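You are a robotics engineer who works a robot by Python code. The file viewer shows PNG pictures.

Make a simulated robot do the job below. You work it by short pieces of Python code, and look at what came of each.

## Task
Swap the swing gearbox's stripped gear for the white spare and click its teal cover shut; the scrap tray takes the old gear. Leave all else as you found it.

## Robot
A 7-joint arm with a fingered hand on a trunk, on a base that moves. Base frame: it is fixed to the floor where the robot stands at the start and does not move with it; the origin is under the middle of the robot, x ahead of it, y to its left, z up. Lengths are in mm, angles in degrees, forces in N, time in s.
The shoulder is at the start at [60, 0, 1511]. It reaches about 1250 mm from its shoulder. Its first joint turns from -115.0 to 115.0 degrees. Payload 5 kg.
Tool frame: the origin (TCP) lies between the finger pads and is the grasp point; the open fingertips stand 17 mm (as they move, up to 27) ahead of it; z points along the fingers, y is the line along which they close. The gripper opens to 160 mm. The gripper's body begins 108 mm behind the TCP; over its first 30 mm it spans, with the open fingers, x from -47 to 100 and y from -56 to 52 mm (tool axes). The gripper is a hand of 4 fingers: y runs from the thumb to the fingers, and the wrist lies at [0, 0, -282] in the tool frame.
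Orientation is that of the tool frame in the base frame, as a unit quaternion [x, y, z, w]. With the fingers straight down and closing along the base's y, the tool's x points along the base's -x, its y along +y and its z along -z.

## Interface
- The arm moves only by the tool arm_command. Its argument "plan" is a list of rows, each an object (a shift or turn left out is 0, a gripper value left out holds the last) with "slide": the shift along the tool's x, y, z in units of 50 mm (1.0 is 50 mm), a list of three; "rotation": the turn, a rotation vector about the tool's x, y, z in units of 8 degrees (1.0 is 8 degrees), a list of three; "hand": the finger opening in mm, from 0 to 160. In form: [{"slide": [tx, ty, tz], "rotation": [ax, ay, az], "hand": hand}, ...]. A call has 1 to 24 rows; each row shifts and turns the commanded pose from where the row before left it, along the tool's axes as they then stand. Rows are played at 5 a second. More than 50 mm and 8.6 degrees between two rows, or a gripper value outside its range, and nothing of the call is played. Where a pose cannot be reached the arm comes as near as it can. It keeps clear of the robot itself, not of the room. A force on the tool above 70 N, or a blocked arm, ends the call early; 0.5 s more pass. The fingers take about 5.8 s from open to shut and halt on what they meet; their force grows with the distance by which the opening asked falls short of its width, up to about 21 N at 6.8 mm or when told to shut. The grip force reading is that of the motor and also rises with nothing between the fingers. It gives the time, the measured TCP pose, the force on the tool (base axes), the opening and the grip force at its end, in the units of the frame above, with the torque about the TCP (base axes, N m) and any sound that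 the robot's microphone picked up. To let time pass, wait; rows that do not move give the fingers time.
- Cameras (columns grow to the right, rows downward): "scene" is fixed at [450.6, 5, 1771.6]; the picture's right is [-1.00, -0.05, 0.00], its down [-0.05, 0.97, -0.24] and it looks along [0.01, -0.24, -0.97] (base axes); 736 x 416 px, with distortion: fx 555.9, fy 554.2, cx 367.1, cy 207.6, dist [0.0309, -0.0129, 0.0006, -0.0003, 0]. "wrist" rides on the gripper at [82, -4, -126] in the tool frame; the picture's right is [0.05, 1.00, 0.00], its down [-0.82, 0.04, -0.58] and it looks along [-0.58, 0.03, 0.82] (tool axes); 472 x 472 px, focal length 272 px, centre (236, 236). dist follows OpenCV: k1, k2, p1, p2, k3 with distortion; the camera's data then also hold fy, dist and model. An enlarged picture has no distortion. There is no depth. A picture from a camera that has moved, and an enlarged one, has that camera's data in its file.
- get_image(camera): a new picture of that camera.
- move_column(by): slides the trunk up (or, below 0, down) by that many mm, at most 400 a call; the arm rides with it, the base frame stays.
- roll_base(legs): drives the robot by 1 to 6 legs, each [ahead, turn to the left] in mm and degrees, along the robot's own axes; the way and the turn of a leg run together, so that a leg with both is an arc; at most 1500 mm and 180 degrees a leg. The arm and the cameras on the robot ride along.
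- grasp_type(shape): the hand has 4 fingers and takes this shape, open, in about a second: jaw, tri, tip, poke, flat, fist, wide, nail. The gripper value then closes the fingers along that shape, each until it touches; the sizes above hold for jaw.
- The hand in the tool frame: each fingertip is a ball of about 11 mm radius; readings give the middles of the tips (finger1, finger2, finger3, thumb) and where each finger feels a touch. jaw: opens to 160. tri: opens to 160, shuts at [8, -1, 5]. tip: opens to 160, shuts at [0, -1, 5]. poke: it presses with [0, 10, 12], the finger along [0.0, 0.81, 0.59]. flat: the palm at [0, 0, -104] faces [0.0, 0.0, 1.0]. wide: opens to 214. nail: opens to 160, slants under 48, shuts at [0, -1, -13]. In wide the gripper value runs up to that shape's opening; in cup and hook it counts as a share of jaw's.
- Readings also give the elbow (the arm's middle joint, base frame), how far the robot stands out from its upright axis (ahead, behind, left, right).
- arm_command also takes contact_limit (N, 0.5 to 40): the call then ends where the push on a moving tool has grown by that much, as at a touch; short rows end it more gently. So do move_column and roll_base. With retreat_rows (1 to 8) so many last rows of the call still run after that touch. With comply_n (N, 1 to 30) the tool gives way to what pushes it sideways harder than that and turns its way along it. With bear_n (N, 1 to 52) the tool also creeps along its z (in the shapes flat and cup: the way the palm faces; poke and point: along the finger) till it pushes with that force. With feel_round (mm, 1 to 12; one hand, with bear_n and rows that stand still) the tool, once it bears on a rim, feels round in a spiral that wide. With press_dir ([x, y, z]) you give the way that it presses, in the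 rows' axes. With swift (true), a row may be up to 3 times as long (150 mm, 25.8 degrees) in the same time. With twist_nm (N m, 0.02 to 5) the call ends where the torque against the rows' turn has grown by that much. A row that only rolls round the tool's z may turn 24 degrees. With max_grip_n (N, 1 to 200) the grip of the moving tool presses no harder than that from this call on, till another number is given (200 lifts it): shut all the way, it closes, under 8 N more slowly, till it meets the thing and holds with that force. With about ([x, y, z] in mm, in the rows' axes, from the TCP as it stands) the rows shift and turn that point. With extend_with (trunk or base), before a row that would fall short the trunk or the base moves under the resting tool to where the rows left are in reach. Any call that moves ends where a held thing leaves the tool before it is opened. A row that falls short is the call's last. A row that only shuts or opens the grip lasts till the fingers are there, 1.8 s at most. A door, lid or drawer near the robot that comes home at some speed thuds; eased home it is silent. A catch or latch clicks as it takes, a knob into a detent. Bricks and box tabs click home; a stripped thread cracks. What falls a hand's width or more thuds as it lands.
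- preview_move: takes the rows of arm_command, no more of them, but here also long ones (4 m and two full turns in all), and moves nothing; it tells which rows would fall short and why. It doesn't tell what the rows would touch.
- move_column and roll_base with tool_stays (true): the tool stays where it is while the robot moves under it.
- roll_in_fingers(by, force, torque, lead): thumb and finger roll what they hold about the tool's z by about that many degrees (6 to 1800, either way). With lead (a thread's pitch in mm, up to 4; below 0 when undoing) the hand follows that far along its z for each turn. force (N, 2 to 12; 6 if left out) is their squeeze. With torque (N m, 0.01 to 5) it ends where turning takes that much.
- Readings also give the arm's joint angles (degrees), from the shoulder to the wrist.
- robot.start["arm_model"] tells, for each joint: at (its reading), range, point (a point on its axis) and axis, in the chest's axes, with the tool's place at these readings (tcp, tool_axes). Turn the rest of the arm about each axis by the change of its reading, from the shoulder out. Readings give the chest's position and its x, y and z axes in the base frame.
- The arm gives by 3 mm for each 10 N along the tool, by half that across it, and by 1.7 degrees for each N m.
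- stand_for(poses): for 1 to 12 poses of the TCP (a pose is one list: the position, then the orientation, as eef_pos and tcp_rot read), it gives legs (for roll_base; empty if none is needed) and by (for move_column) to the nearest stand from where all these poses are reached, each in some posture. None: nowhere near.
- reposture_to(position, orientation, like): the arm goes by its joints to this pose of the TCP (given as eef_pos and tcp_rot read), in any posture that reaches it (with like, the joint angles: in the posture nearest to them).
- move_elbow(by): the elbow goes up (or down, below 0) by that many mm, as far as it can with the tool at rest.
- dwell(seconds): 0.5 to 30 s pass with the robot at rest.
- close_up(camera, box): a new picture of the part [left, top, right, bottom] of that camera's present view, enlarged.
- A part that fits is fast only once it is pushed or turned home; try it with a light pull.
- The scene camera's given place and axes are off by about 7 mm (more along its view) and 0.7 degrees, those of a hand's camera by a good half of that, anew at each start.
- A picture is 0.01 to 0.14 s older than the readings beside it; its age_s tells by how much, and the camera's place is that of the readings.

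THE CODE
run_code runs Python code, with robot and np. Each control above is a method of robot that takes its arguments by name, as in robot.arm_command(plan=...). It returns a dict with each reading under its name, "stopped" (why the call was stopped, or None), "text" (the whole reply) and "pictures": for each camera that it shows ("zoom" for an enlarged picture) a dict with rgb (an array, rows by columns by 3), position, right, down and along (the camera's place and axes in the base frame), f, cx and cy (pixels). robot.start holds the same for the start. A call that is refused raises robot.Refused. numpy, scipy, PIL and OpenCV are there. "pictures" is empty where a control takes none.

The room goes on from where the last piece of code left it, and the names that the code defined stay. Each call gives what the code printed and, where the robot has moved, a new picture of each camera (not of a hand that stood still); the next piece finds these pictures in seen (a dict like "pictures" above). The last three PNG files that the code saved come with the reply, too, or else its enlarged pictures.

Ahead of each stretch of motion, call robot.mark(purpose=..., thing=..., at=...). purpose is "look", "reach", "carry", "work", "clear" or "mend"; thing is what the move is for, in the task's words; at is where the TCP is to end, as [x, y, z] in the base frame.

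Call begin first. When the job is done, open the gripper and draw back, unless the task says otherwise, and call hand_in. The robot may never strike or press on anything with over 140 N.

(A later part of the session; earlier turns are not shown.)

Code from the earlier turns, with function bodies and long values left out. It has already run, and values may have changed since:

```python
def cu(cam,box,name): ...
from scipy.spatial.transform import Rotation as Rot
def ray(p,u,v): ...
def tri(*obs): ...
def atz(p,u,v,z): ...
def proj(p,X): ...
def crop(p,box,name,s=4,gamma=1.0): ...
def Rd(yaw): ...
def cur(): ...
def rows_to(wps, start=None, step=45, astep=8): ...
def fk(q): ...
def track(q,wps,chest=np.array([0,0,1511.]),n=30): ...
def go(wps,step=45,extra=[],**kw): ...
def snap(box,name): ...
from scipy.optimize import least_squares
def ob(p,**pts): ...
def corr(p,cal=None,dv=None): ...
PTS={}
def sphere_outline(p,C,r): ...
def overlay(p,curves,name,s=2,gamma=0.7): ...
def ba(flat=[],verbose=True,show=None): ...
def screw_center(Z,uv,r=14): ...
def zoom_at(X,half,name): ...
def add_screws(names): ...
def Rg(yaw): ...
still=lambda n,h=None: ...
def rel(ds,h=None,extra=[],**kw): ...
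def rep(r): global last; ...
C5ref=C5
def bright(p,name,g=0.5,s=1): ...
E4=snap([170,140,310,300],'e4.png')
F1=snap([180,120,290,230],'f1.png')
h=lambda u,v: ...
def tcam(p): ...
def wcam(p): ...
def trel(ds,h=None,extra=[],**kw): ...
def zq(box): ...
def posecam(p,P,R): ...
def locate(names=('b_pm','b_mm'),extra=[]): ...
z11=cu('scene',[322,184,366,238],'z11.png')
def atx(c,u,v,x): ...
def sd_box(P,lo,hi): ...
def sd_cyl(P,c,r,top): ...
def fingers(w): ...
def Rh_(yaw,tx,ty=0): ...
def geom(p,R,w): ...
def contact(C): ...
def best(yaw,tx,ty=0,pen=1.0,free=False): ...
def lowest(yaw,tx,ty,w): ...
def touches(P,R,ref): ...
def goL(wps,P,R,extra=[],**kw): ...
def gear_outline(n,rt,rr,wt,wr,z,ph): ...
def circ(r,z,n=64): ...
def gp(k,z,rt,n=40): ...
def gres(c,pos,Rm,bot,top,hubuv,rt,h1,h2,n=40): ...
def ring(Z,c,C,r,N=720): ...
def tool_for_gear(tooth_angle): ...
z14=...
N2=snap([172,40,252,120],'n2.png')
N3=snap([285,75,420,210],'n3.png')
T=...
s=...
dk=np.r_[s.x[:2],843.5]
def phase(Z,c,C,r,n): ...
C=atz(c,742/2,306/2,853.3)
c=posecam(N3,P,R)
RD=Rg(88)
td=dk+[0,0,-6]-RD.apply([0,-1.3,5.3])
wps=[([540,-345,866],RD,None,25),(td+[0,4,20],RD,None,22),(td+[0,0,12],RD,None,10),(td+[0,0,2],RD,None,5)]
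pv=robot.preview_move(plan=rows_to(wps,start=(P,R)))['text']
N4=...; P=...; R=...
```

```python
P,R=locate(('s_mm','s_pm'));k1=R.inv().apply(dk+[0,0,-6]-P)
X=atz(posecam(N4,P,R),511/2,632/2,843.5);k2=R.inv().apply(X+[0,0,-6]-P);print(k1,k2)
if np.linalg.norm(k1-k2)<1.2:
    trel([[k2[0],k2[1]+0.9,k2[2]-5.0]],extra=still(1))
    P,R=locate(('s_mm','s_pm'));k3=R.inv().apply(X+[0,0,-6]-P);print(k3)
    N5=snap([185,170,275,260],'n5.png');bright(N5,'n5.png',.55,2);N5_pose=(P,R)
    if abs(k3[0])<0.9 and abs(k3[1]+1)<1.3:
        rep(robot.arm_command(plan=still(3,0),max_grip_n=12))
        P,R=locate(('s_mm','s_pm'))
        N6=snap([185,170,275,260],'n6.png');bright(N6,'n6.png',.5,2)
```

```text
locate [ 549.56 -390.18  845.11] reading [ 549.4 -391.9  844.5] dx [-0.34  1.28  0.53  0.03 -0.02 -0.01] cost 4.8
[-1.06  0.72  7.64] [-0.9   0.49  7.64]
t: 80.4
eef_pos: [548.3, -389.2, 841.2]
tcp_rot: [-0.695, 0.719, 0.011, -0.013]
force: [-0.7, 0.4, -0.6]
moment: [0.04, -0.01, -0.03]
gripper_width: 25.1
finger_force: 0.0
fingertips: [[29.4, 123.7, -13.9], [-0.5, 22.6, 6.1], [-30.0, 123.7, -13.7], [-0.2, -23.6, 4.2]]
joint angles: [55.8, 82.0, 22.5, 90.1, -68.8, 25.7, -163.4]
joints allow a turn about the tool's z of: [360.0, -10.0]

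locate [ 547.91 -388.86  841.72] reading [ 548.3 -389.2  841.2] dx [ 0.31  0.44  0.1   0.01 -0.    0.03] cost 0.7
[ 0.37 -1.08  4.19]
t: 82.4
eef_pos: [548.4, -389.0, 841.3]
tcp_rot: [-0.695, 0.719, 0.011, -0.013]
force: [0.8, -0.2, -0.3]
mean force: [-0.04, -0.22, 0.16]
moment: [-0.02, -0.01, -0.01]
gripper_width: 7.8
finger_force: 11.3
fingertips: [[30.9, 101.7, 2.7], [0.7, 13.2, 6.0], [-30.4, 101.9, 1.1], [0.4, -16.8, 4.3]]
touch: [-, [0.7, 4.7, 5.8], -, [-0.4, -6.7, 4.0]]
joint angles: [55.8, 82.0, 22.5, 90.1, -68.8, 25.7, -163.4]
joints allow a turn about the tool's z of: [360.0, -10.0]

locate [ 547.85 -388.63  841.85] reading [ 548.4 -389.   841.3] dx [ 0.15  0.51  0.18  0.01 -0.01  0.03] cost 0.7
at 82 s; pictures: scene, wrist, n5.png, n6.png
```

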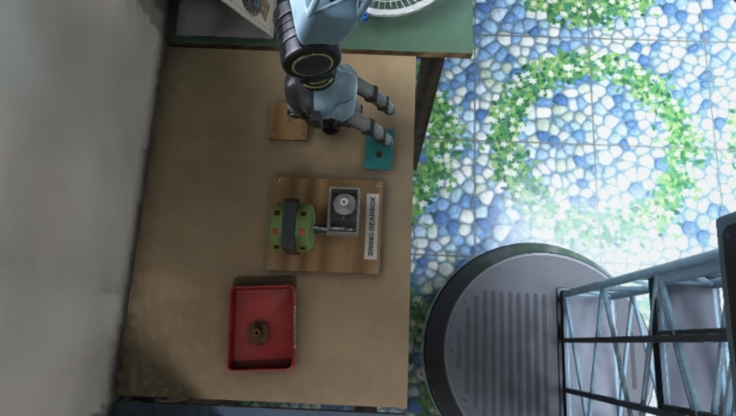

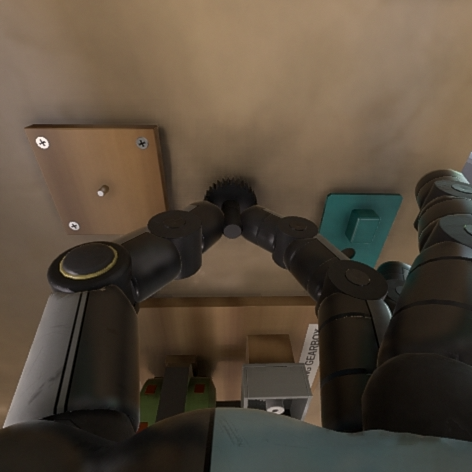

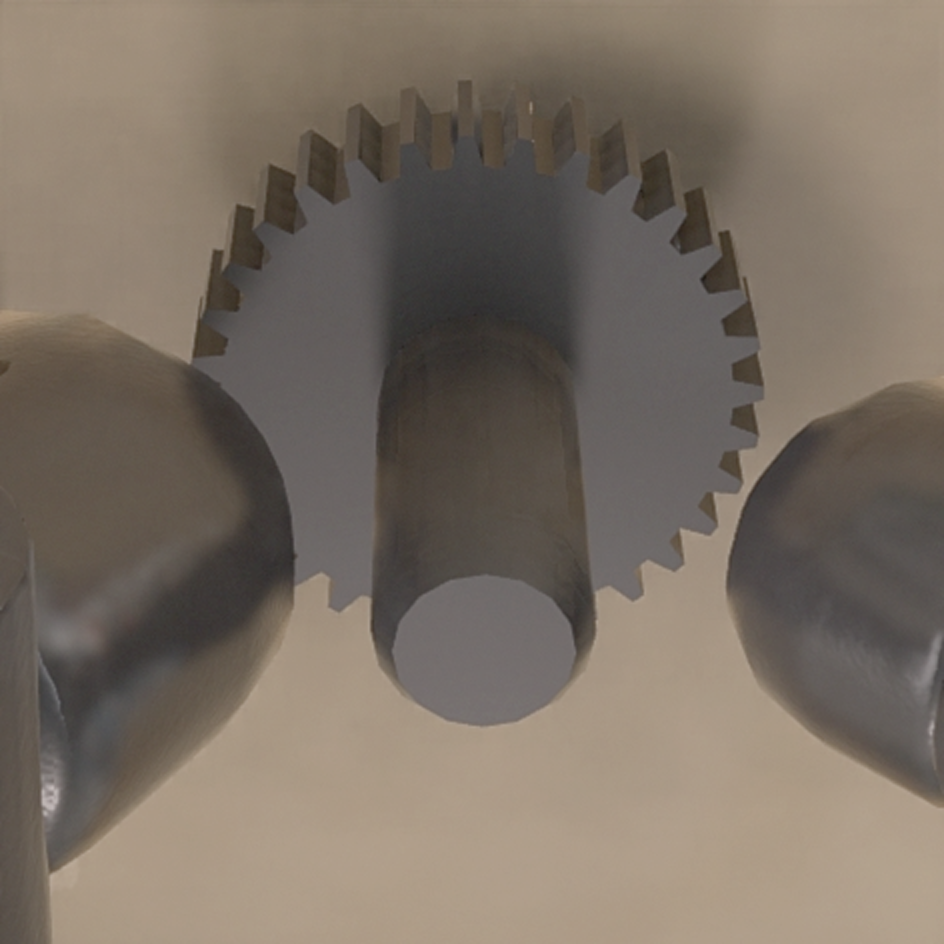

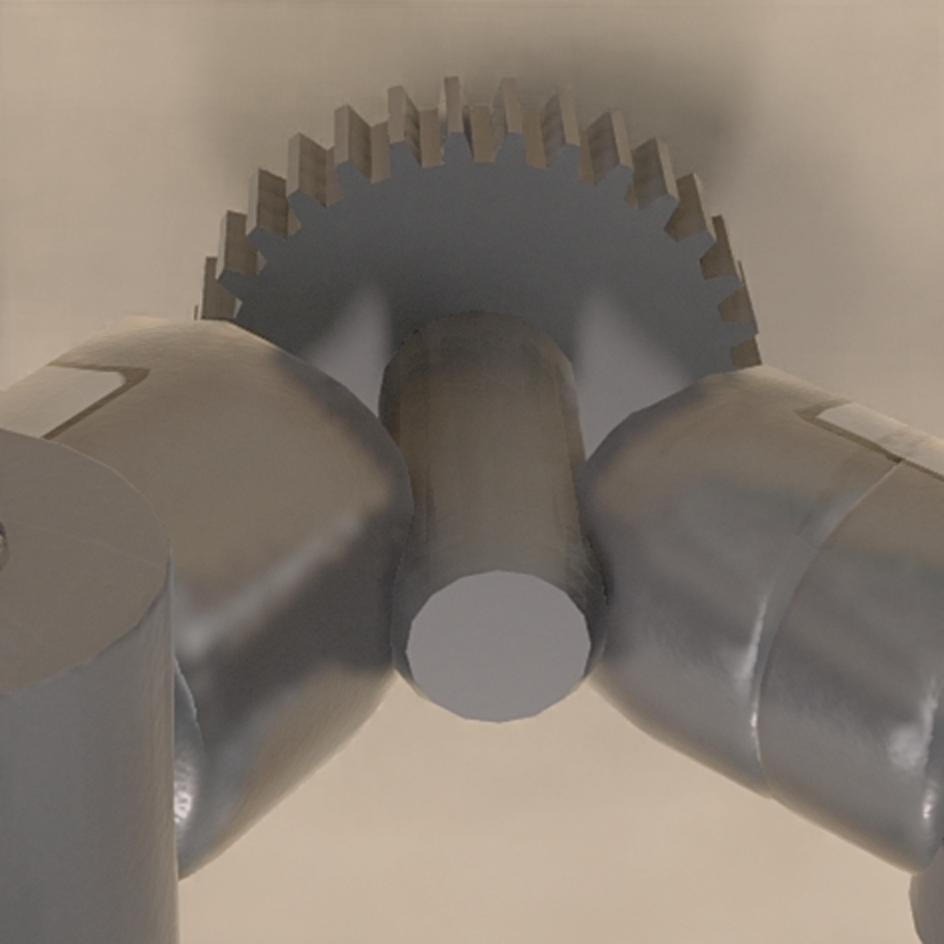

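```python
p,R0=cur();RD=Rh_(91,-3.3)
robot.mark(purpose='carry',thing='dark gear',at=[510,-206.2,891])
go([(p+[0,0,16],R0,None,8),([544,-372,893],R0,None,22),([528,-305,932],Rh_(89.5,-2.7),None,40),([513,-228,936],RD,None,40),([510.3,-209,931],RD,None,20),([510,-206.2,920],RD,None,6)])
P,R=locate()
O1=snap([185,170,275,260],'o1.png');bright(O1,'o1.png',.5,2)
```

```text
t: 85.1
eef_pos: [509.4, -205.0, 921.7]
tcp_rot: [0.712, -0.701, -0.024, 0.021]
force: [-0.1, 0.3, 0.0]
moment: [0.01, -0.02, 0.01]
gripper_width: 7.8
finger_force: 12.3
fingertips: [[29.8, 99.3, 3.1], [0.7, 13.2, 6.0], [-29.3, 98.9, 2.5], [0.4, -16.8, 4.3]]
touch: [-, [1.3, 5.2, 5.0], -, [0.4, -7.1, 4.0]]
joint angles: [36.0, 68.1, 12.8, 114.3, -84.3, 13.7, -127.2]
joints allow a turn about the tool's z of: [360.0, -40.0]

locate [ 508.5  -205.58  922.06] reading [ 509.4 -205.   921.7] dx [-0.01 -0.27  0.45 -0.06 -0.03 -0.04] cost 0.9
at 85 s; pictures: scene, wrist, o1.png
```

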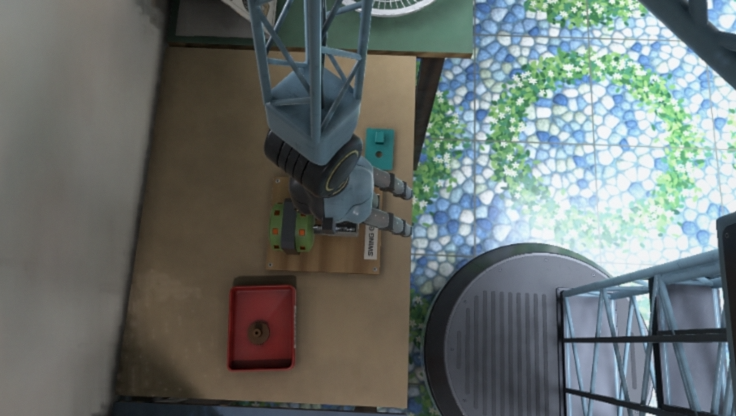

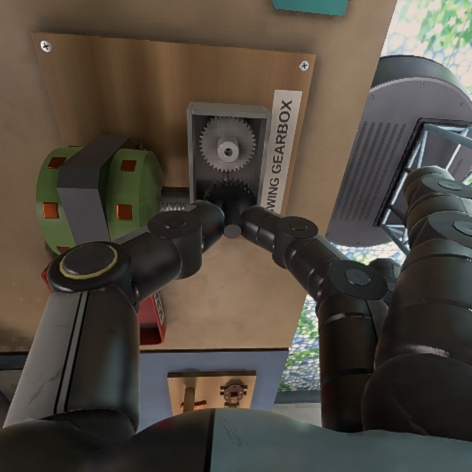

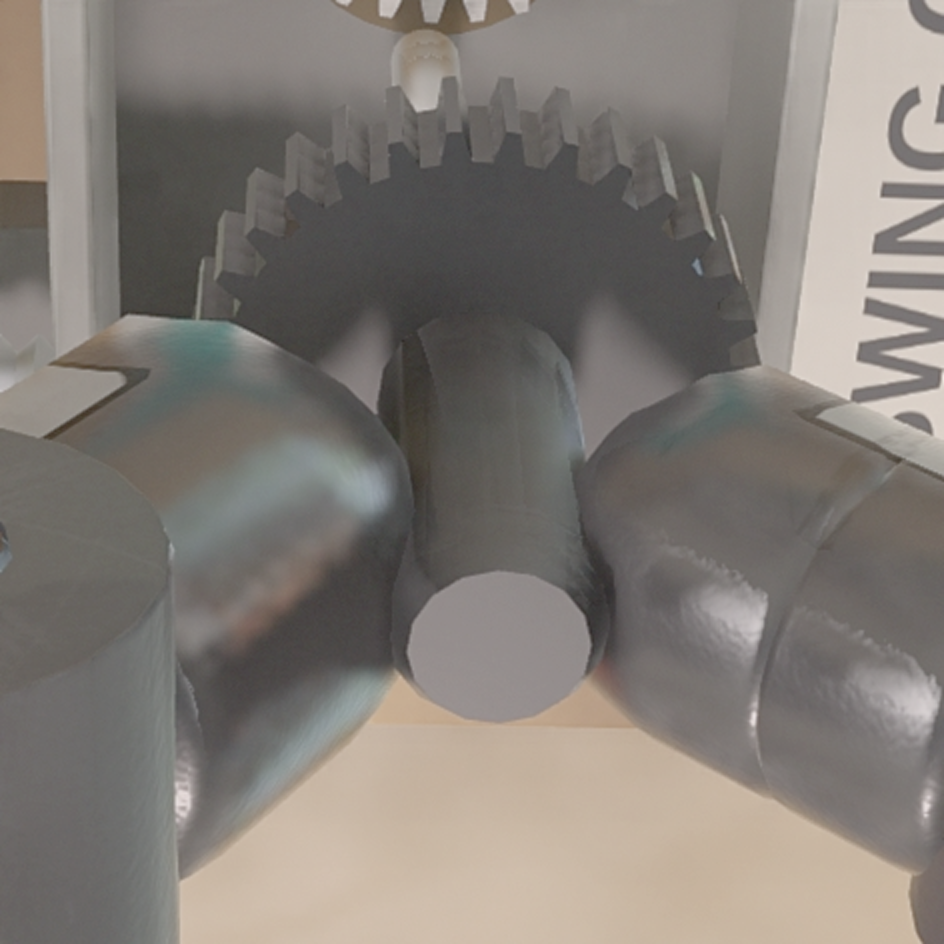

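```python
topN=dict(zip(range(-6,14),[(200,317),(222,274),(257,229),(299,193),(350,165),(407,146),(466,138),(527,141),(584,155),(636,179),(682,212),(718,251),(744,296),(760,343),(763,392),(757,440),(740,487),(714,529),(679,567),(637,598)]));topN[-13]=(335,608)
botN={-1:(409,88),0:(464,81),1:(520,84),2:(576,97)}
topO=dict(zip(range(-5,8),[(219,277),(250,233),(290,195),(340,165),(395,144),(454,134),(514,134),(572,146),(626,168),(673,200),(712,238),(740,282),(756,329)]))
botO={-1:(393,87),0:(449,78),1:(505,78),2:(561,89),3:(612,110)}
cN=posecam(N5,*N5_pose)
s=least_squares(lambda x:gres(cN,np.r_[x[:2],843.5],Rd(x[2]),botN,topN,(484,650),*x[3:6],32),[548,-389,90,17.3,27,35]);print(s.x,s.cost)
ddims=s.x[3:6];kz=N5_pose[1].inv().apply(np.r_[s.x[:2],843.5]-N5_pose[0]);print(kz)
def fit_dark(Z,bot,top,knob,z0):
    s=least_squares(lambda x:np.r_[gres(tcam(Z),x[:3],Rot.from_rotvec(x[3:],degrees=True),bot,top,knob,*ddims,32),(x[2]-z0)/1.0],[0,-1,-2,0,0,0]);print(s.x,s.cost)
    return s.x[:3],Rot.from_rotvec(s.x[3:],degrees=True)
dpos,dR=fit_dark(O1,botO,topO,(499,646),kz[2]-.3)
dbot=dpos+dR.apply([0,0,45.3])
print('axis',R.apply(dR.apply([0,0,1]))*57.3,'bore-pin2',P+R.apply(dbot)-PTS['pin2'])
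e=(R*dR).apply([1,0,0]);print('tooth0',np.degrees(np.arctan2(e[1],e[0]))+180-90.8)
# original phase in the box
c=wcam(F1)
topF={0:(412,394),1:(450,397),2:(487,405),-1:(371,399),-2:(332,409),7:(619,557),8:(621,595),9:(616,630),-8:(209,592),-7:(210,555),-6:(218,519),-9:(215,631),-10:(229,666)}
for sh in(0,1):
    tf={(k-sh if k<-5 else k):v for k,v in topF.items()}
    s=least_squares(lambda x:gres(c,np.r_[x[:2],892.1],Rd(x[2]),{},tf,(418,744),ddims[0],x[3],0,32),[510,-206,90,27]);print(s.x,s.cost)
```

```text
[ 548.69 -389.04   93.28   17.23   26.63   34.94] 13.165516733748863
[ 0.16 -0.73 -1.8 ]
[ 0.96  0.02 -2.56  3.79 -0.42 -6.92] 2.2868425214164136
axis [  0.12   0.86 -57.29] bore-pin2 [-1.72  0.26 15.91]
tooth0 6.948862156794377
[ 511.91 -207.79   93.82   26.19] 20.65191105458283
[ 512.31 -207.62   89.8    29.02] 324.3769857415043
at 85 s; pictures: none, as the robot has not moved
```

```python
RT_=Rd(104)*dR.inv();t2=PTS['pin2']-RT_.apply(dbot)
goL([(t2+[0,0,9],RT_,None,4),(t2+[0,0,2],RT_,None,3.5)],P,R,extra=still(1))
def dstate():
    P,R=locate();d=P+R.apply(dbot)-PTS['pin2'];print('axis',R.apply(dR.apply([0,0,1]))*57.3,'bore-pin2',d,'knob',P+R.apply(dpos)-PTS['knob']);return P,R,d
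P,R,d=dstate()
O2=snap([185,150,275,240],'o2.png');bright(O2,'o2.png',.5,2)
```

```text
t: 86.1
eef_pos: [510.2, -206.2, 906.8]
tcp_rot: [0.748, -0.663, -0.017, 0.028]
force: [0.3, 0.5, 0.1]
moment: [0.01, 0.0, 0.02]
gripper_width: 7.8
finger_force: 11.9
fingertips: [[29.8, 99.3, 3.1], [0.7, 13.2, 6.0], [-29.3, 98.9, 2.5], [0.4, -16.8, 4.3]]
touch: [-, [0.5, 5.5, 5.6], -, [0.4, -7.3, 4.2]]
joint angles: [33.9, 69.6, 11.3, 113.4, -90.0, 13.3, -126.3]
joints allow a turn about the tool's z of: [300.0, -40.0]

locate [ 509.63 -205.38  907.9 ] reading [ 510.2 -206.2  906.8] dx [-0.51 -0.06  0.66 -0.06  0.03 -0.03] cost 1.8
axis [  0.03  -0.07 -57.3 ] bore-pin2 [-0.56 -0.21  1.77] knob [-0.57  0.   18.38]
at 86 s; pictures: scene, wrist, o2.png
```

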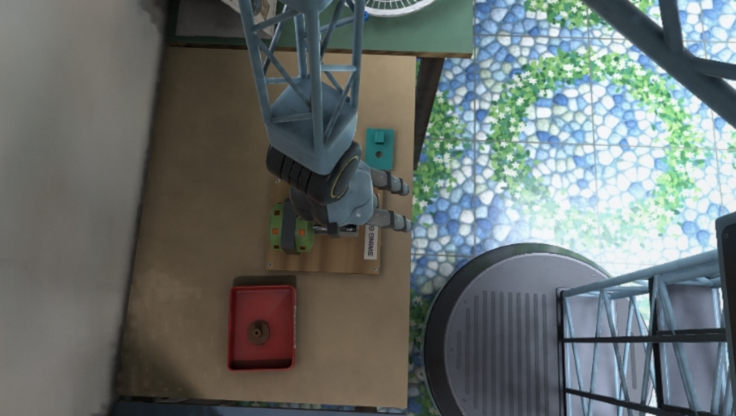

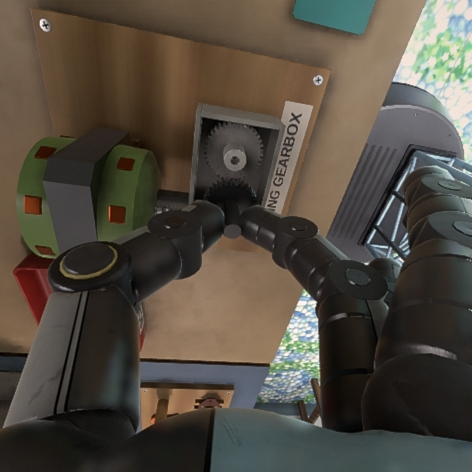

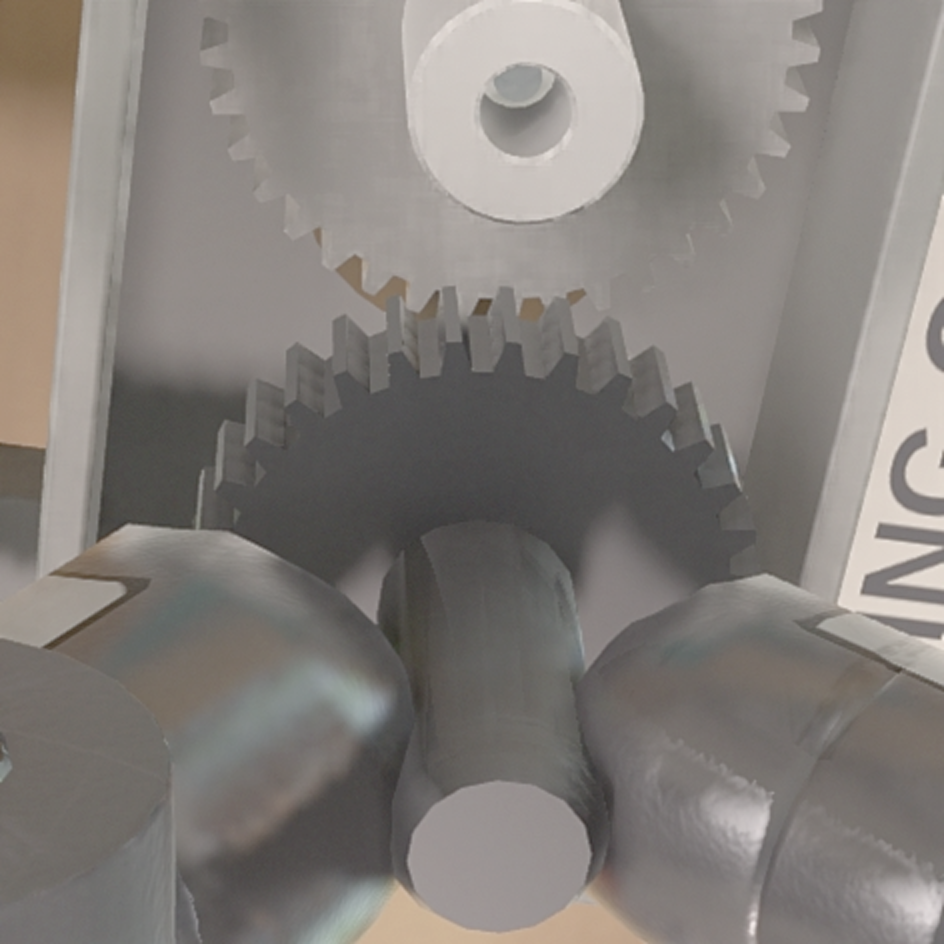

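```python
rel([[0.4,0.05,-1.0]]+[[0,0,-1.5]]*11,contact_limit=3.5)
P,R,d=dstate()
O3=snap([185,170,275,260],'o3.png');bright(O3,'o3.png',.5,2)
```

```text
t: 89.0
eef_pos: [510.5, -206.7, 892.0]
tcp_rot: [0.748, -0.663, -0.016, 0.028]
force: [0.4, 0.0, -0.2]
moment: [0.01, 0.05, 0.01]
gripper_width: 7.8
finger_force: 11.9
fingertips: [[29.8, 99.3, 3.1], [0.7, 13.2, 6.0], [-29.3, 98.9, 2.5], [0.4, -16.8, 4.3]]
touch: [-, [0.7, 5.3, 5.3], -, [-0.5, -6.5, 3.7]]
joint angles: [33.4, 71.5, 10.6, 111.8, -91.8, 12.7, -124.6]
joints allow a turn about the tool's z of: [310.0, -120.0]

locate [ 510.17 -206.08  890.61] reading [ 510.5 -206.7  892. ] dx [ 0.38  0.52 -0.37  0.07 -0.02 -0.09] cost 1.7
axis [  0.18  -0.02 -57.3 ] bore-pin2 [  0.08  -0.88 -15.52] knob [-0.04 -0.71  1.09]
at 89 s; pictures: scene, wrist, o3.png
```

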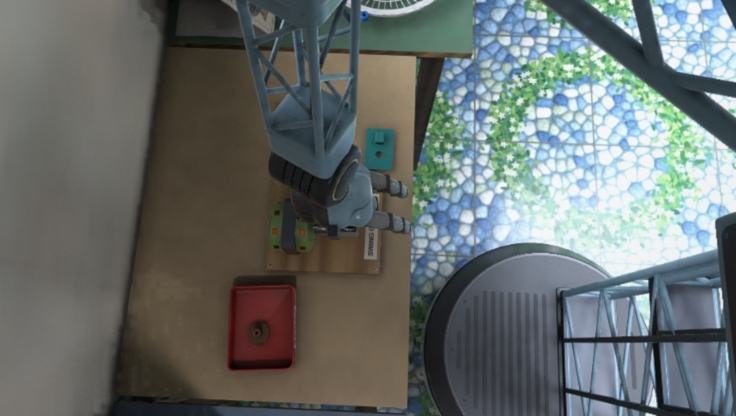

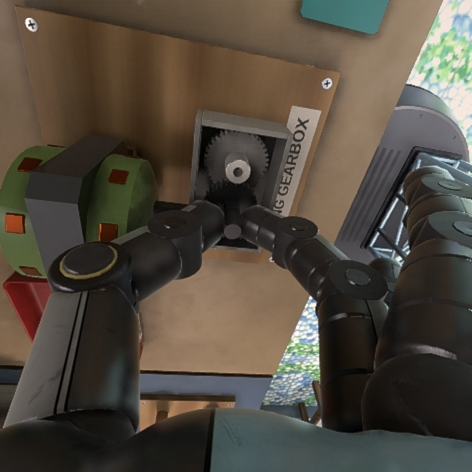

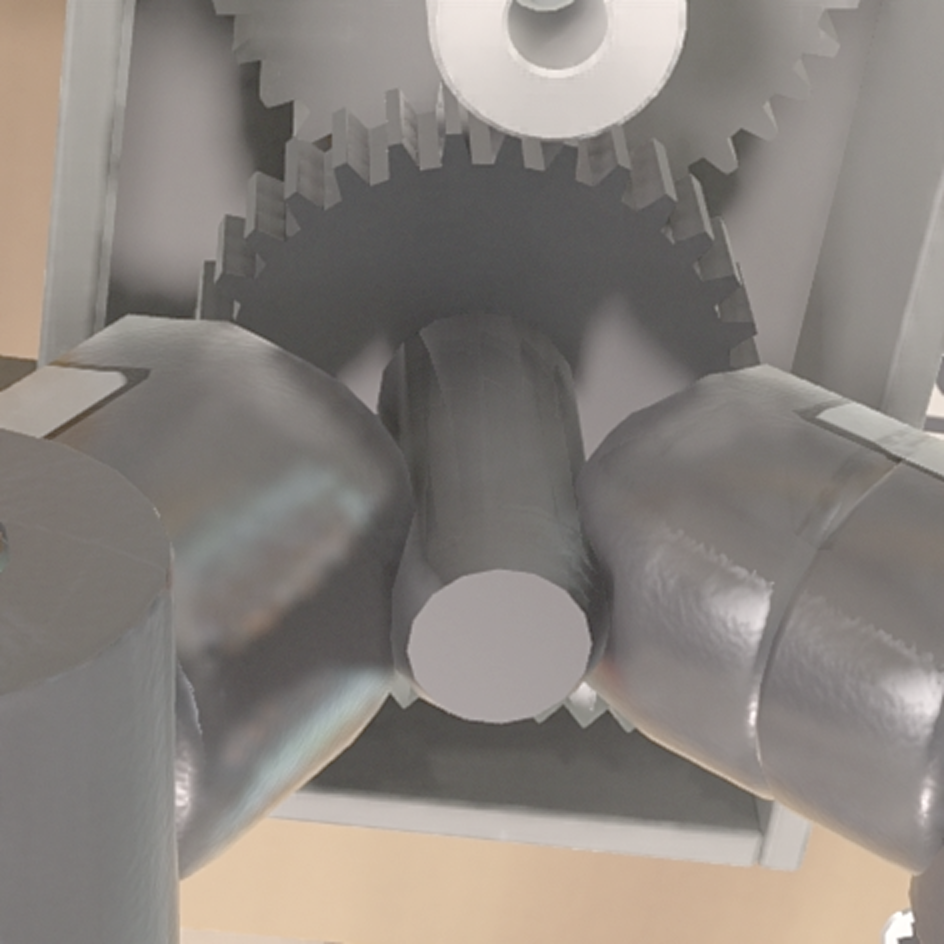

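```python
rel([[0,0.15,-0.9]]*3,contact_limit=2.5)
P,R,d=dstate();touches(P,R,PTS['knob'])
robot.mark(purpose='clear',thing='dark gear',at=[510,-206,922])
rep(robot.arm_command(plan=[{'hand':19}]))
P,R=locate()
O4=snap([170,130,300,260],'o4.png');c=posecam(O4,P,R)
overlay(O4,[(c,circ(4.7,0)+PTS['knob'],(0,255,0)),(c,circ(7,0)+PTS['ohub'],(0,255,0))],'o4.png',gamma=.55)
```

```text
t: 90.0
eef_pos: [510.6, -206.7, 891.7]
tcp_rot: [0.748, -0.663, -0.016, 0.028]
force: [-0.2, -0.2, 0.4]
moment: [0.0, 0.0, 0.01]
gripper_width: 7.9
finger_force: 12.1
fingertips: [[29.8, 99.3, 3.1], [0.7, 13.2, 6.0], [-29.3, 98.9, 2.5], [0.4, -16.8, 4.3]]
touch: [-, [0.7, 5.1, 6.2], -, [0.7, -7.2, 4.3]]
joint angles: [33.4, 71.5, 10.6, 111.8, -91.7, 12.7, -124.6]
joints allow a turn about the tool's z of: [310.0, -120.0]
stopped in row 2: the force on the tool changed by as much as was asked; the commanded pose now lies on the row's line, as far along as the tool got

locate [ 510.38 -206.12  890.23] reading [ 510.6 -206.7  891.7] dx [ 0.49  0.49 -0.44  0.07 -0.03 -0.08] cost 2.0
axis [  0.18  -0.01 -57.3 ] bore-pin2 [  0.3   -0.91 -15.9 ] knob [ 0.17 -0.74  0.72]
touch at [-5.43 -1.26 -7.71]
touch at [ 6.88  0.23 -6.58]
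tip [-13.44  -2.21  -7.01]
tip [16.35  1.66 -7.19]
t: 91.3
eef_pos: [509.1, -205.8, 888.8]
tcp_rot: [0.748, -0.663, -0.017, 0.029]
force: [-2.3, -0.8, 2.0]
mean force: [-0.64, 0.02, 1.03]
moment: [0.0, 0.06, -0.04]
gripper_width: 19.1
finger_force: 0.0
fingertips: [[29.8, 99.3, 3.1], [0.4, 17.6, 5.6], [-29.3, 98.9, 2.5], [-0.2, -21.1, 3.2]]
touch: [-, -, -, [8.7, -24.5, 16.0]]
joint angles: [33.4, 71.5, 10.6, 111.8, -91.8, 12.7, -124.5]
joints allow a turn about the tool's z of: [310.0, -120.0]

locate [ 509.76 -206.12  889.95] reading [ 509.1 -205.8  888.8] dx [ 1.1   0.09  0.65 -0.04 -0.16 -0.09] cost 4.8
at 91 s; pictures: scene, wrist, o4.png
```

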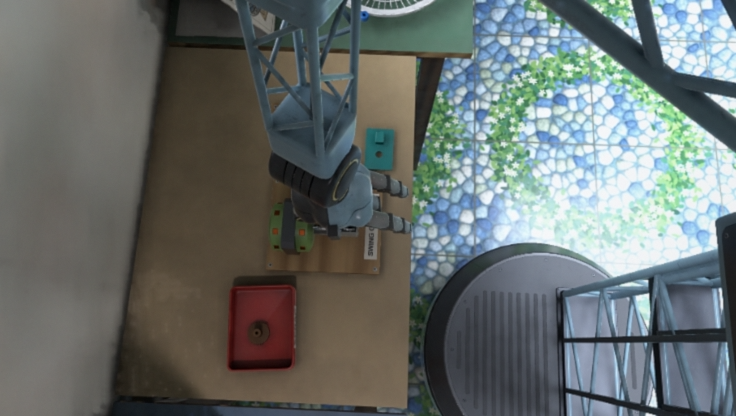

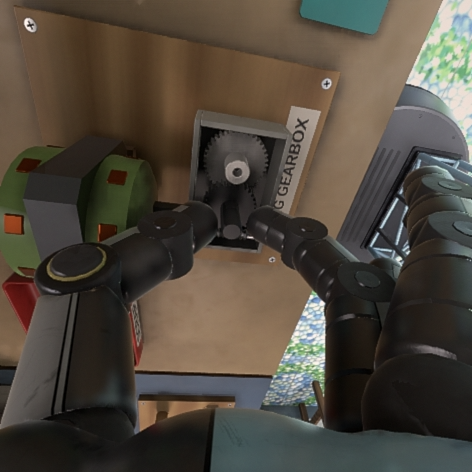

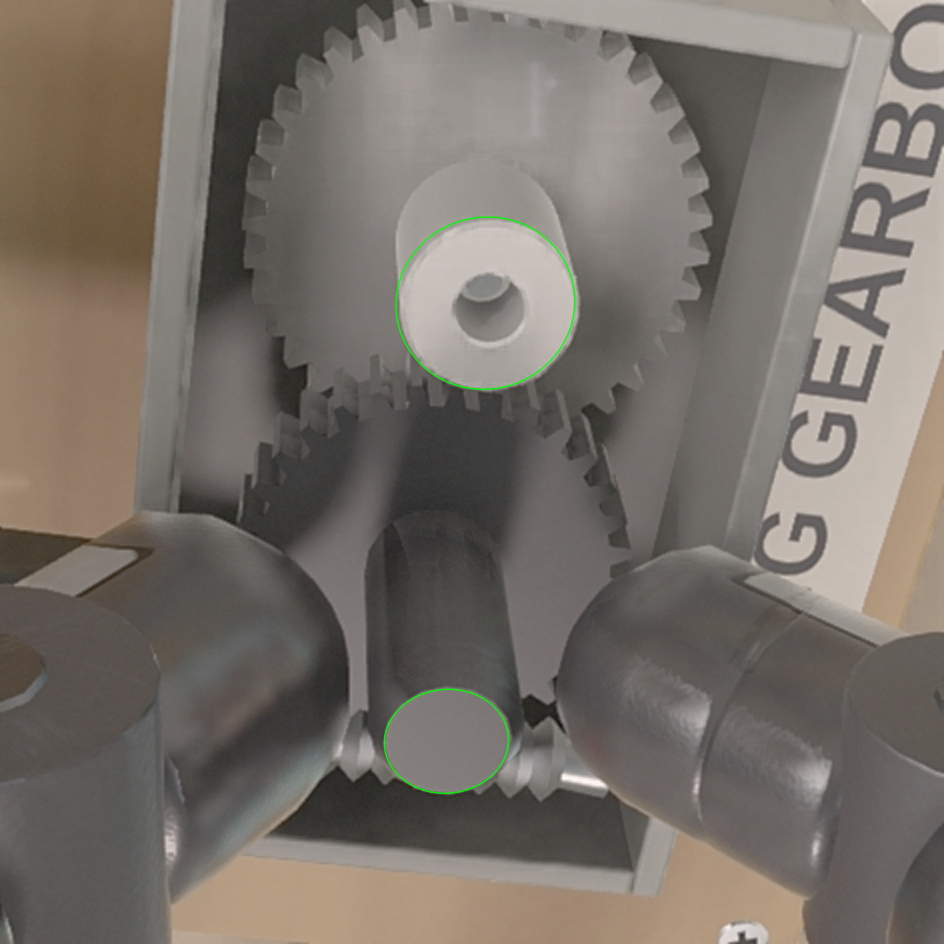

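```python
p,R=cur();RC=Rg(90)
robot.mark(purpose='reach',thing='teal cover',at=[455.3,-372.9,826.3])
go([(p+[0,0,32],R,None,11),([500,-232,928],Rh_(95,-3),24,30),([470,-320,908],RC,24,35),([457,-362,872],RC,24,30),([455.3,-372.5,846],RC,24,10)])
P,R=locate(('b_mm','b_mp'))
Q1=snap([170,140,310,300],'q1.png');bright(Q1,'q1.png',.8,2)
z16=cu('scene',[322,184,366,238],'z16.png');bright(z16,'z16.png',.6,2)
```

```text
t: 94.1
eef_pos: [455.9, -373.3, 846.4]
tcp_rot: [0.709, -0.705, -0.011, 0.012]
force: [0.3, -0.8, 0.5]
moment: [0.04, 0.01, 0.05]
gripper_width: 22.9
finger_force: 0.1
fingertips: [[29.6, 123.8, -14.9], [0.3, 23.0, 5.6], [-30.5, 125.1, -14.5], [0.0, -23.8, 3.8]]
joint angles: [52.8, 76.9, 11.2, 102.4, -79.9, 12.5, -150.7]
joints allow a turn about the tool's z of: [360.0, -20.0]

locate [ 456.09 -372.36  846.81] reading [ 455.9 -373.3  846.4] dx [-0.17  0.65  0.71  0.09  0.01  0.02] cost 2.4
at 94 s; pictures: scene, wrist, q1.png, z16.png
```

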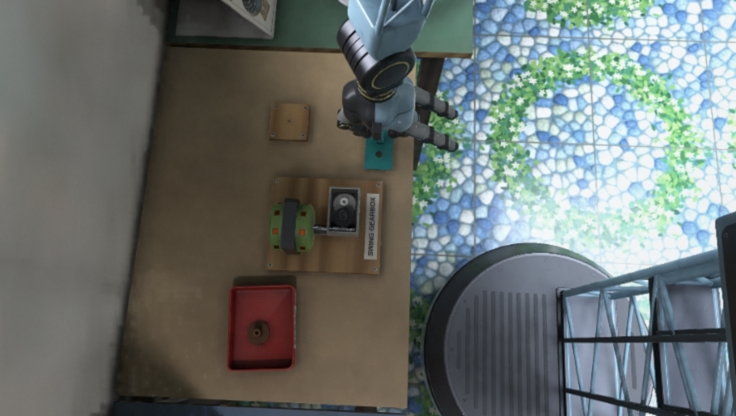

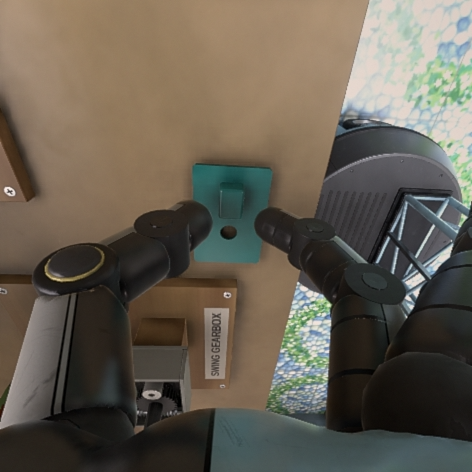

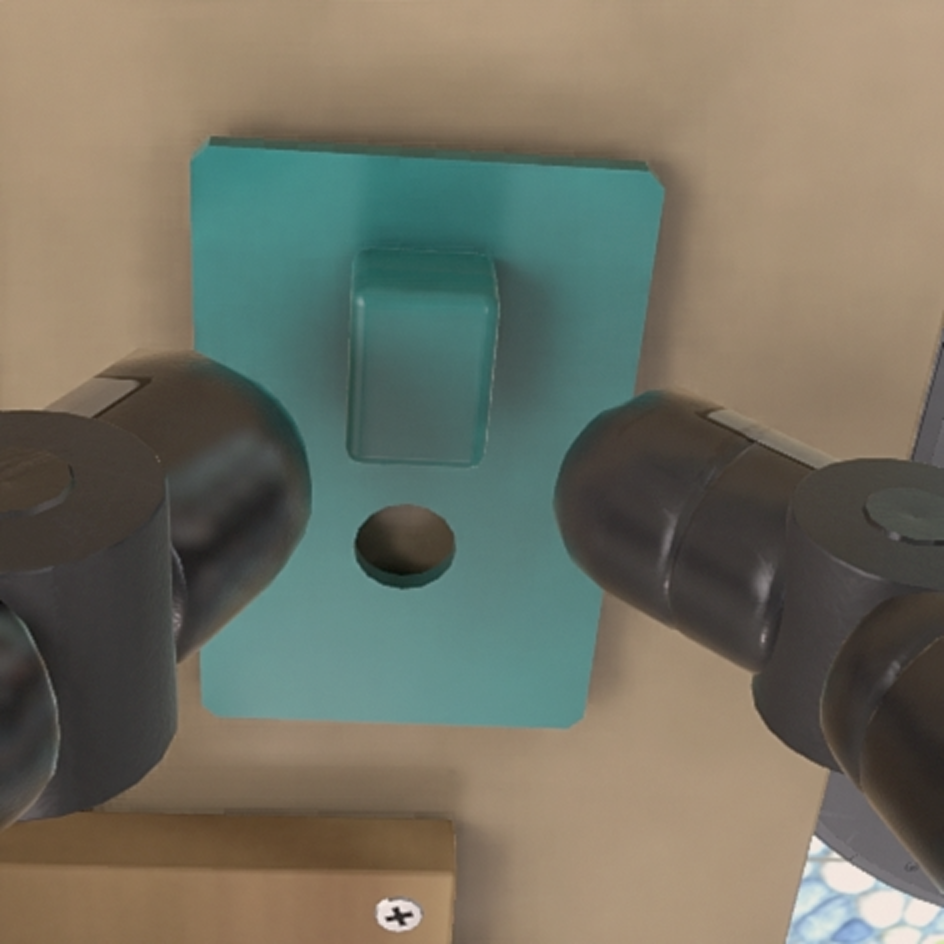

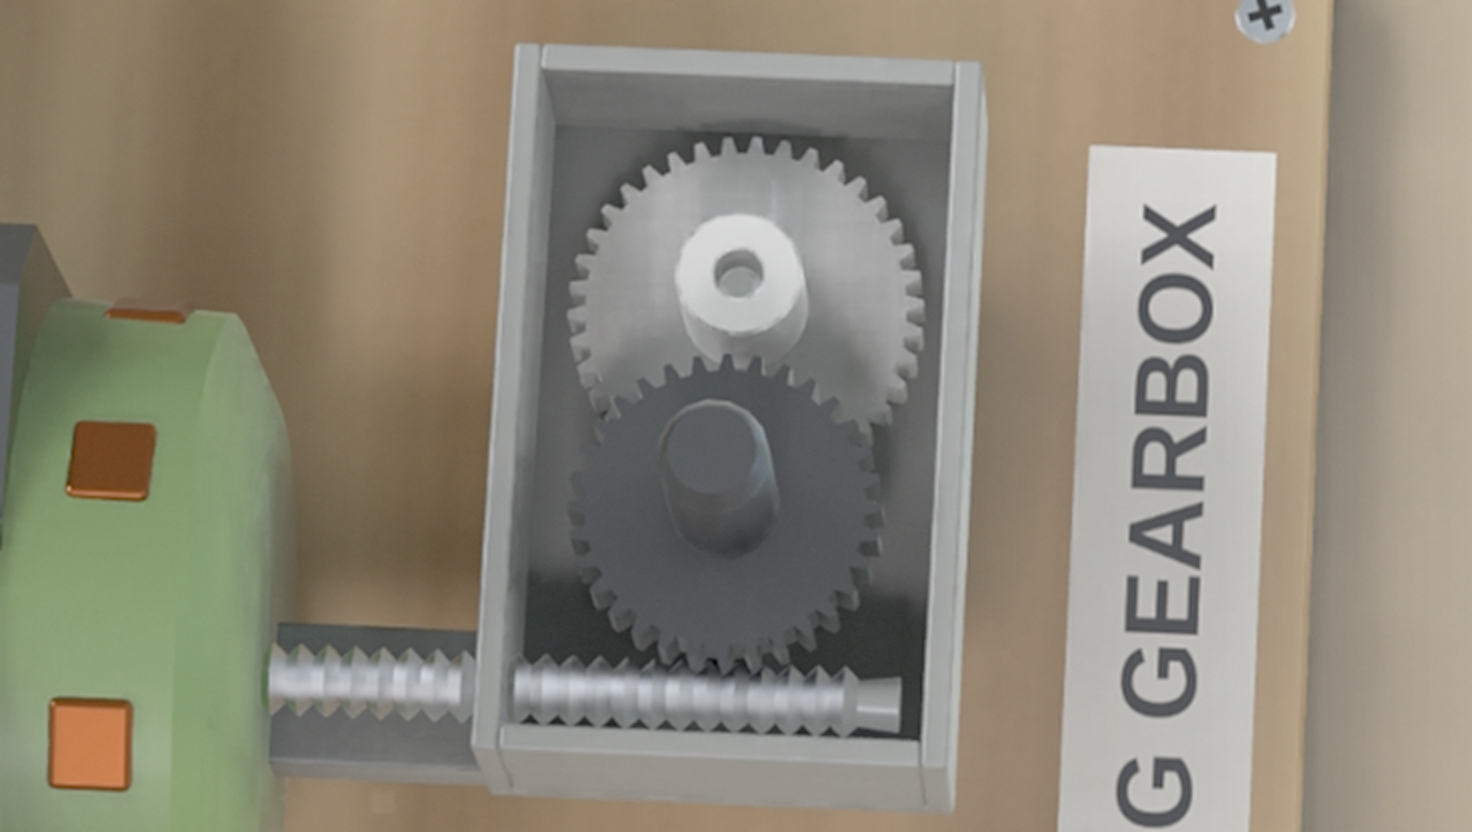

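```python
c=posecam(Q1,P,R)
K=np.array([atz(c,u/2,v/2,805.7) for u,v in[(191,145),(666,171),(582,729),(202,717),(405,546)]]);print(K)
ey=(K[2]+K[3]-K[0]-K[1])/2;L=np.linalg.norm(ey);ey/=L;cy=np.degrees(np.arctan2(ey[1],ey[0]));print(L,cy)
bc=(K[0]+K[1])/2+ey*21.0
RC=Rg(cy);tc=np.r_[bc[:2],826.3]+[-1.5,0,0];print(tc)
goL([(tc+[0,0,8],RC,None,6.5),(tc+[0,0,1],RC,None,3.5)],P,R,extra=still(1))
P,R=locate(('b_mm','b_mp'));d=tc-P;print(d)
rel([d],extra=still(3,0),max_grip_n=16)
P,R=locate(('b_mm','b_mp'));touches(P,R,bc)
Q2=snap([170,160,310,300],'q2.png');bright(Q2,'q2.png',.8,2)
bright(C5ref,'c5ref.png',.8,2)
```

```text
[[ 482.01 -393.73  805.7 ]
 [ 430.68 -393.74  805.7 ]
 [ 430.73 -314.2   805.7 ]
 [ 482.43 -314.1   805.7 ]
 [ 456.5  -343.22  805.7 ]]
79.5839262309195 89.82776947820282
[ 454.91 -372.73  826.3 ]
t: 95.3
eef_pos: [456.4, -374.3, 826.5]
tcp_rot: [0.707, -0.707, -0.012, 0.011]
force: [0.0, -0.2, 0.1]
moment: [-0.01, 0.04, 0.02]
gripper_width: 22.9
finger_force: 0.0
fingertips: [[29.6, 123.8, -14.9], [0.3, 23.0, 5.6], [-30.5, 125.1, -14.5], [0.0, -23.8, 3.8]]
joint angles: [52.0, 79.0, 10.2, 100.5, -80.5, 11.6, -149.5]
joints allow a turn about the tool's z of: [360.0, -20.0]

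locate [ 455.7  -373.35  827.04] reading [ 456.4 -374.3  826.5] dx [ 0.15  0.56  0.38 -0.06 -0.   -0.1 ] cost 2.0
[-0.8   0.62 -0.74]
t: 97.2
eef_pos: [456.0, -372.9, 826.7]
tcp_rot: [-0.706, 0.708, 0.012, -0.012]
force: [-0.8, -0.1, -1.2]
mean force: [0.05, 0.0, 0.0]
moment: [0.02, -0.01, -0.01]
gripper_width: 11.4
finger_force: 16.4
fingertips: [[29.5, 104.4, 1.1], [-0.6, 16.3, 6.4], [-30.3, 104.5, -0.4], [-0.5, -16.6, 4.0]]
touch: [-, [0.3, 8.1, 7.1], -, [0.3, -8.3, 6.9]]
joint angles: [51.7, 79.0, 9.9, 100.6, -80.7, 11.3, -149.0]
joints allow a turn about the tool's z of: [360.0, -20.0]

locate [ 455.51 -372.35  826.55] reading [ 456.  -372.9  826.7] dx [-0.11 -0.01 -0.11 -0.04  0.    0.01] cost 0.1
touch at [-9.23  0.1  14.03]
touch at [ 7.17  0.06 13.67]
tip [-17.4    1.03  15.01]
tip [15.56  0.84 16.29]
at 97 s; pictures: scene, wrist, q2.png, c5ref.png
```

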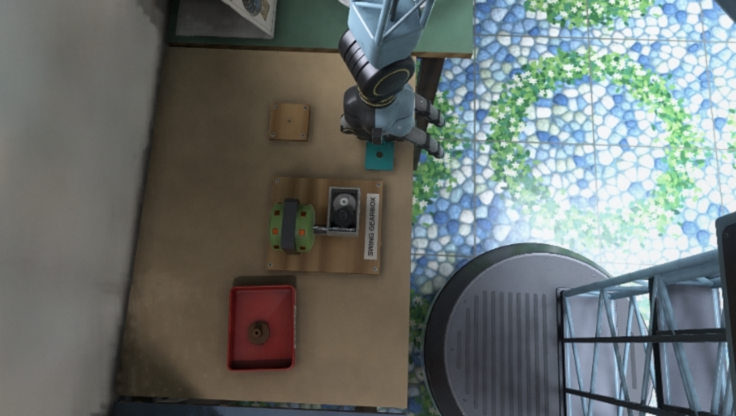

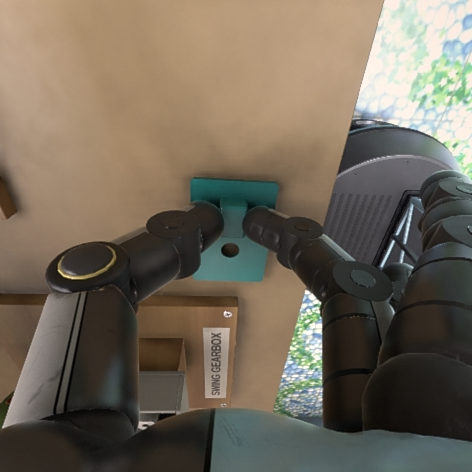

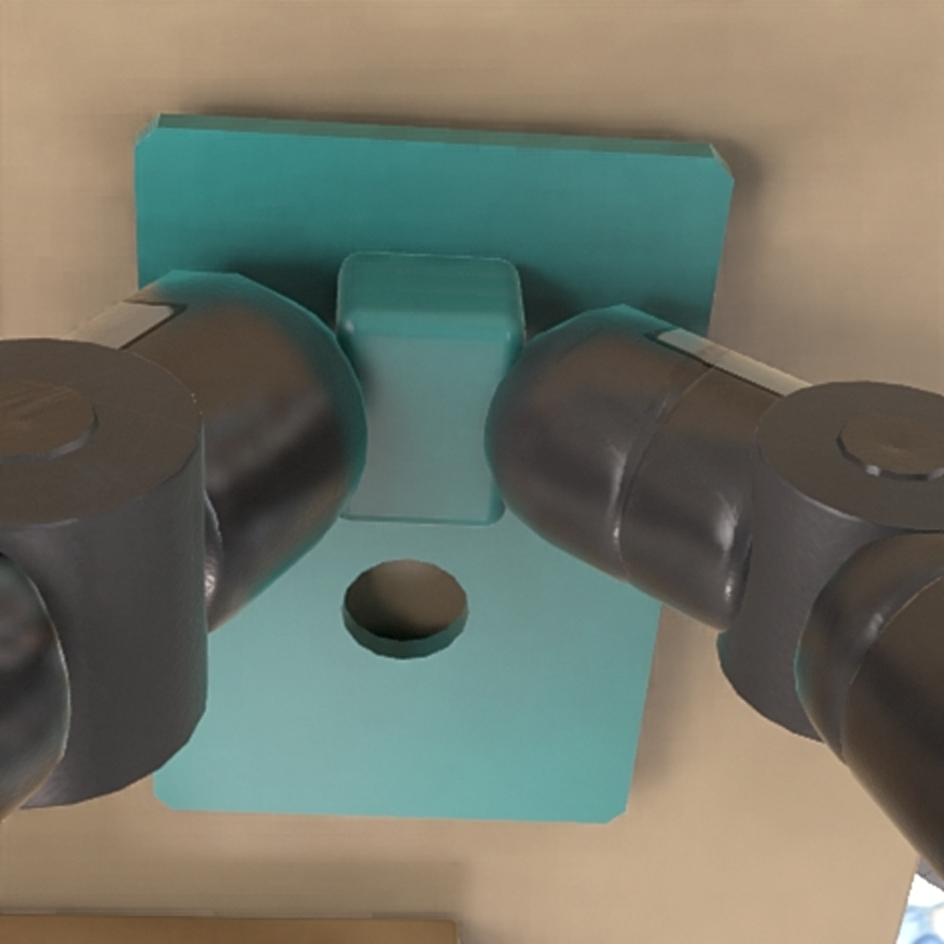

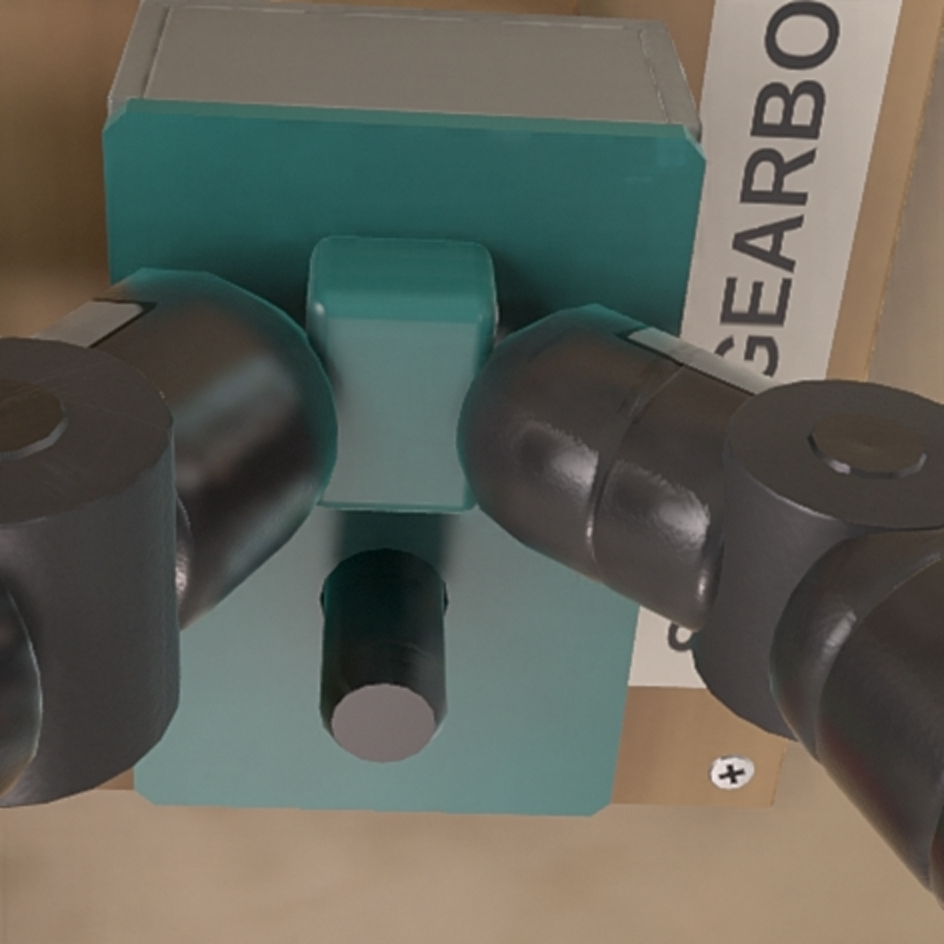

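```python
RC=Rg(90.8)
robot.mark(purpose='carry',thing='teal cover',at=[510.5,-236,894])
goL([(P+[0,0,24],R,None,12),([463,-355,895],R,None,25),([485,-305,935],RC,None,34),([505,-252,939],RC,None,29),([510.5,-237.5,934],RC,None,16),([510.8,-235.6,922],RC,None,6)],P,R)
P,R=locate()
Q3=snap([175,165,295,285],'q3.png');bright(Q3,'q3.png',.8,2)
```

```text
t: 100.1
eef_pos: [511.8, -236.2, 922.5]
tcp_rot: [0.709, -0.705, -0.012, 0.014]
force: [-0.1, -0.6, -0.7]
moment: [-0.01, 0.02, 0.0]
gripper_width: 11.4
finger_force: 16.2
fingertips: [[29.8, 93.9, 3.9], [0.1, 14.3, 5.4], [-30.0, 95.4, 3.7], [-0.5, -16.6, 4.0]]
touch: [-, [-0.9, 8.3, 5.8], -, [-0.3, -8.7, 5.9]]
joint angles: [36.9, 67.8, 10.6, 113.2, -84.0, 11.2, -129.1]
joints allow a turn about the tool's z of: [360.0, -40.0]

locate [ 510.98 -235.92  922.49] reading [ 511.8 -236.2  922.5] dx [-0.12  0.68  0.18  0.07  0.01 -0.01] cost 1.3
at 100 s; pictures: scene, wrist, q3.png
```

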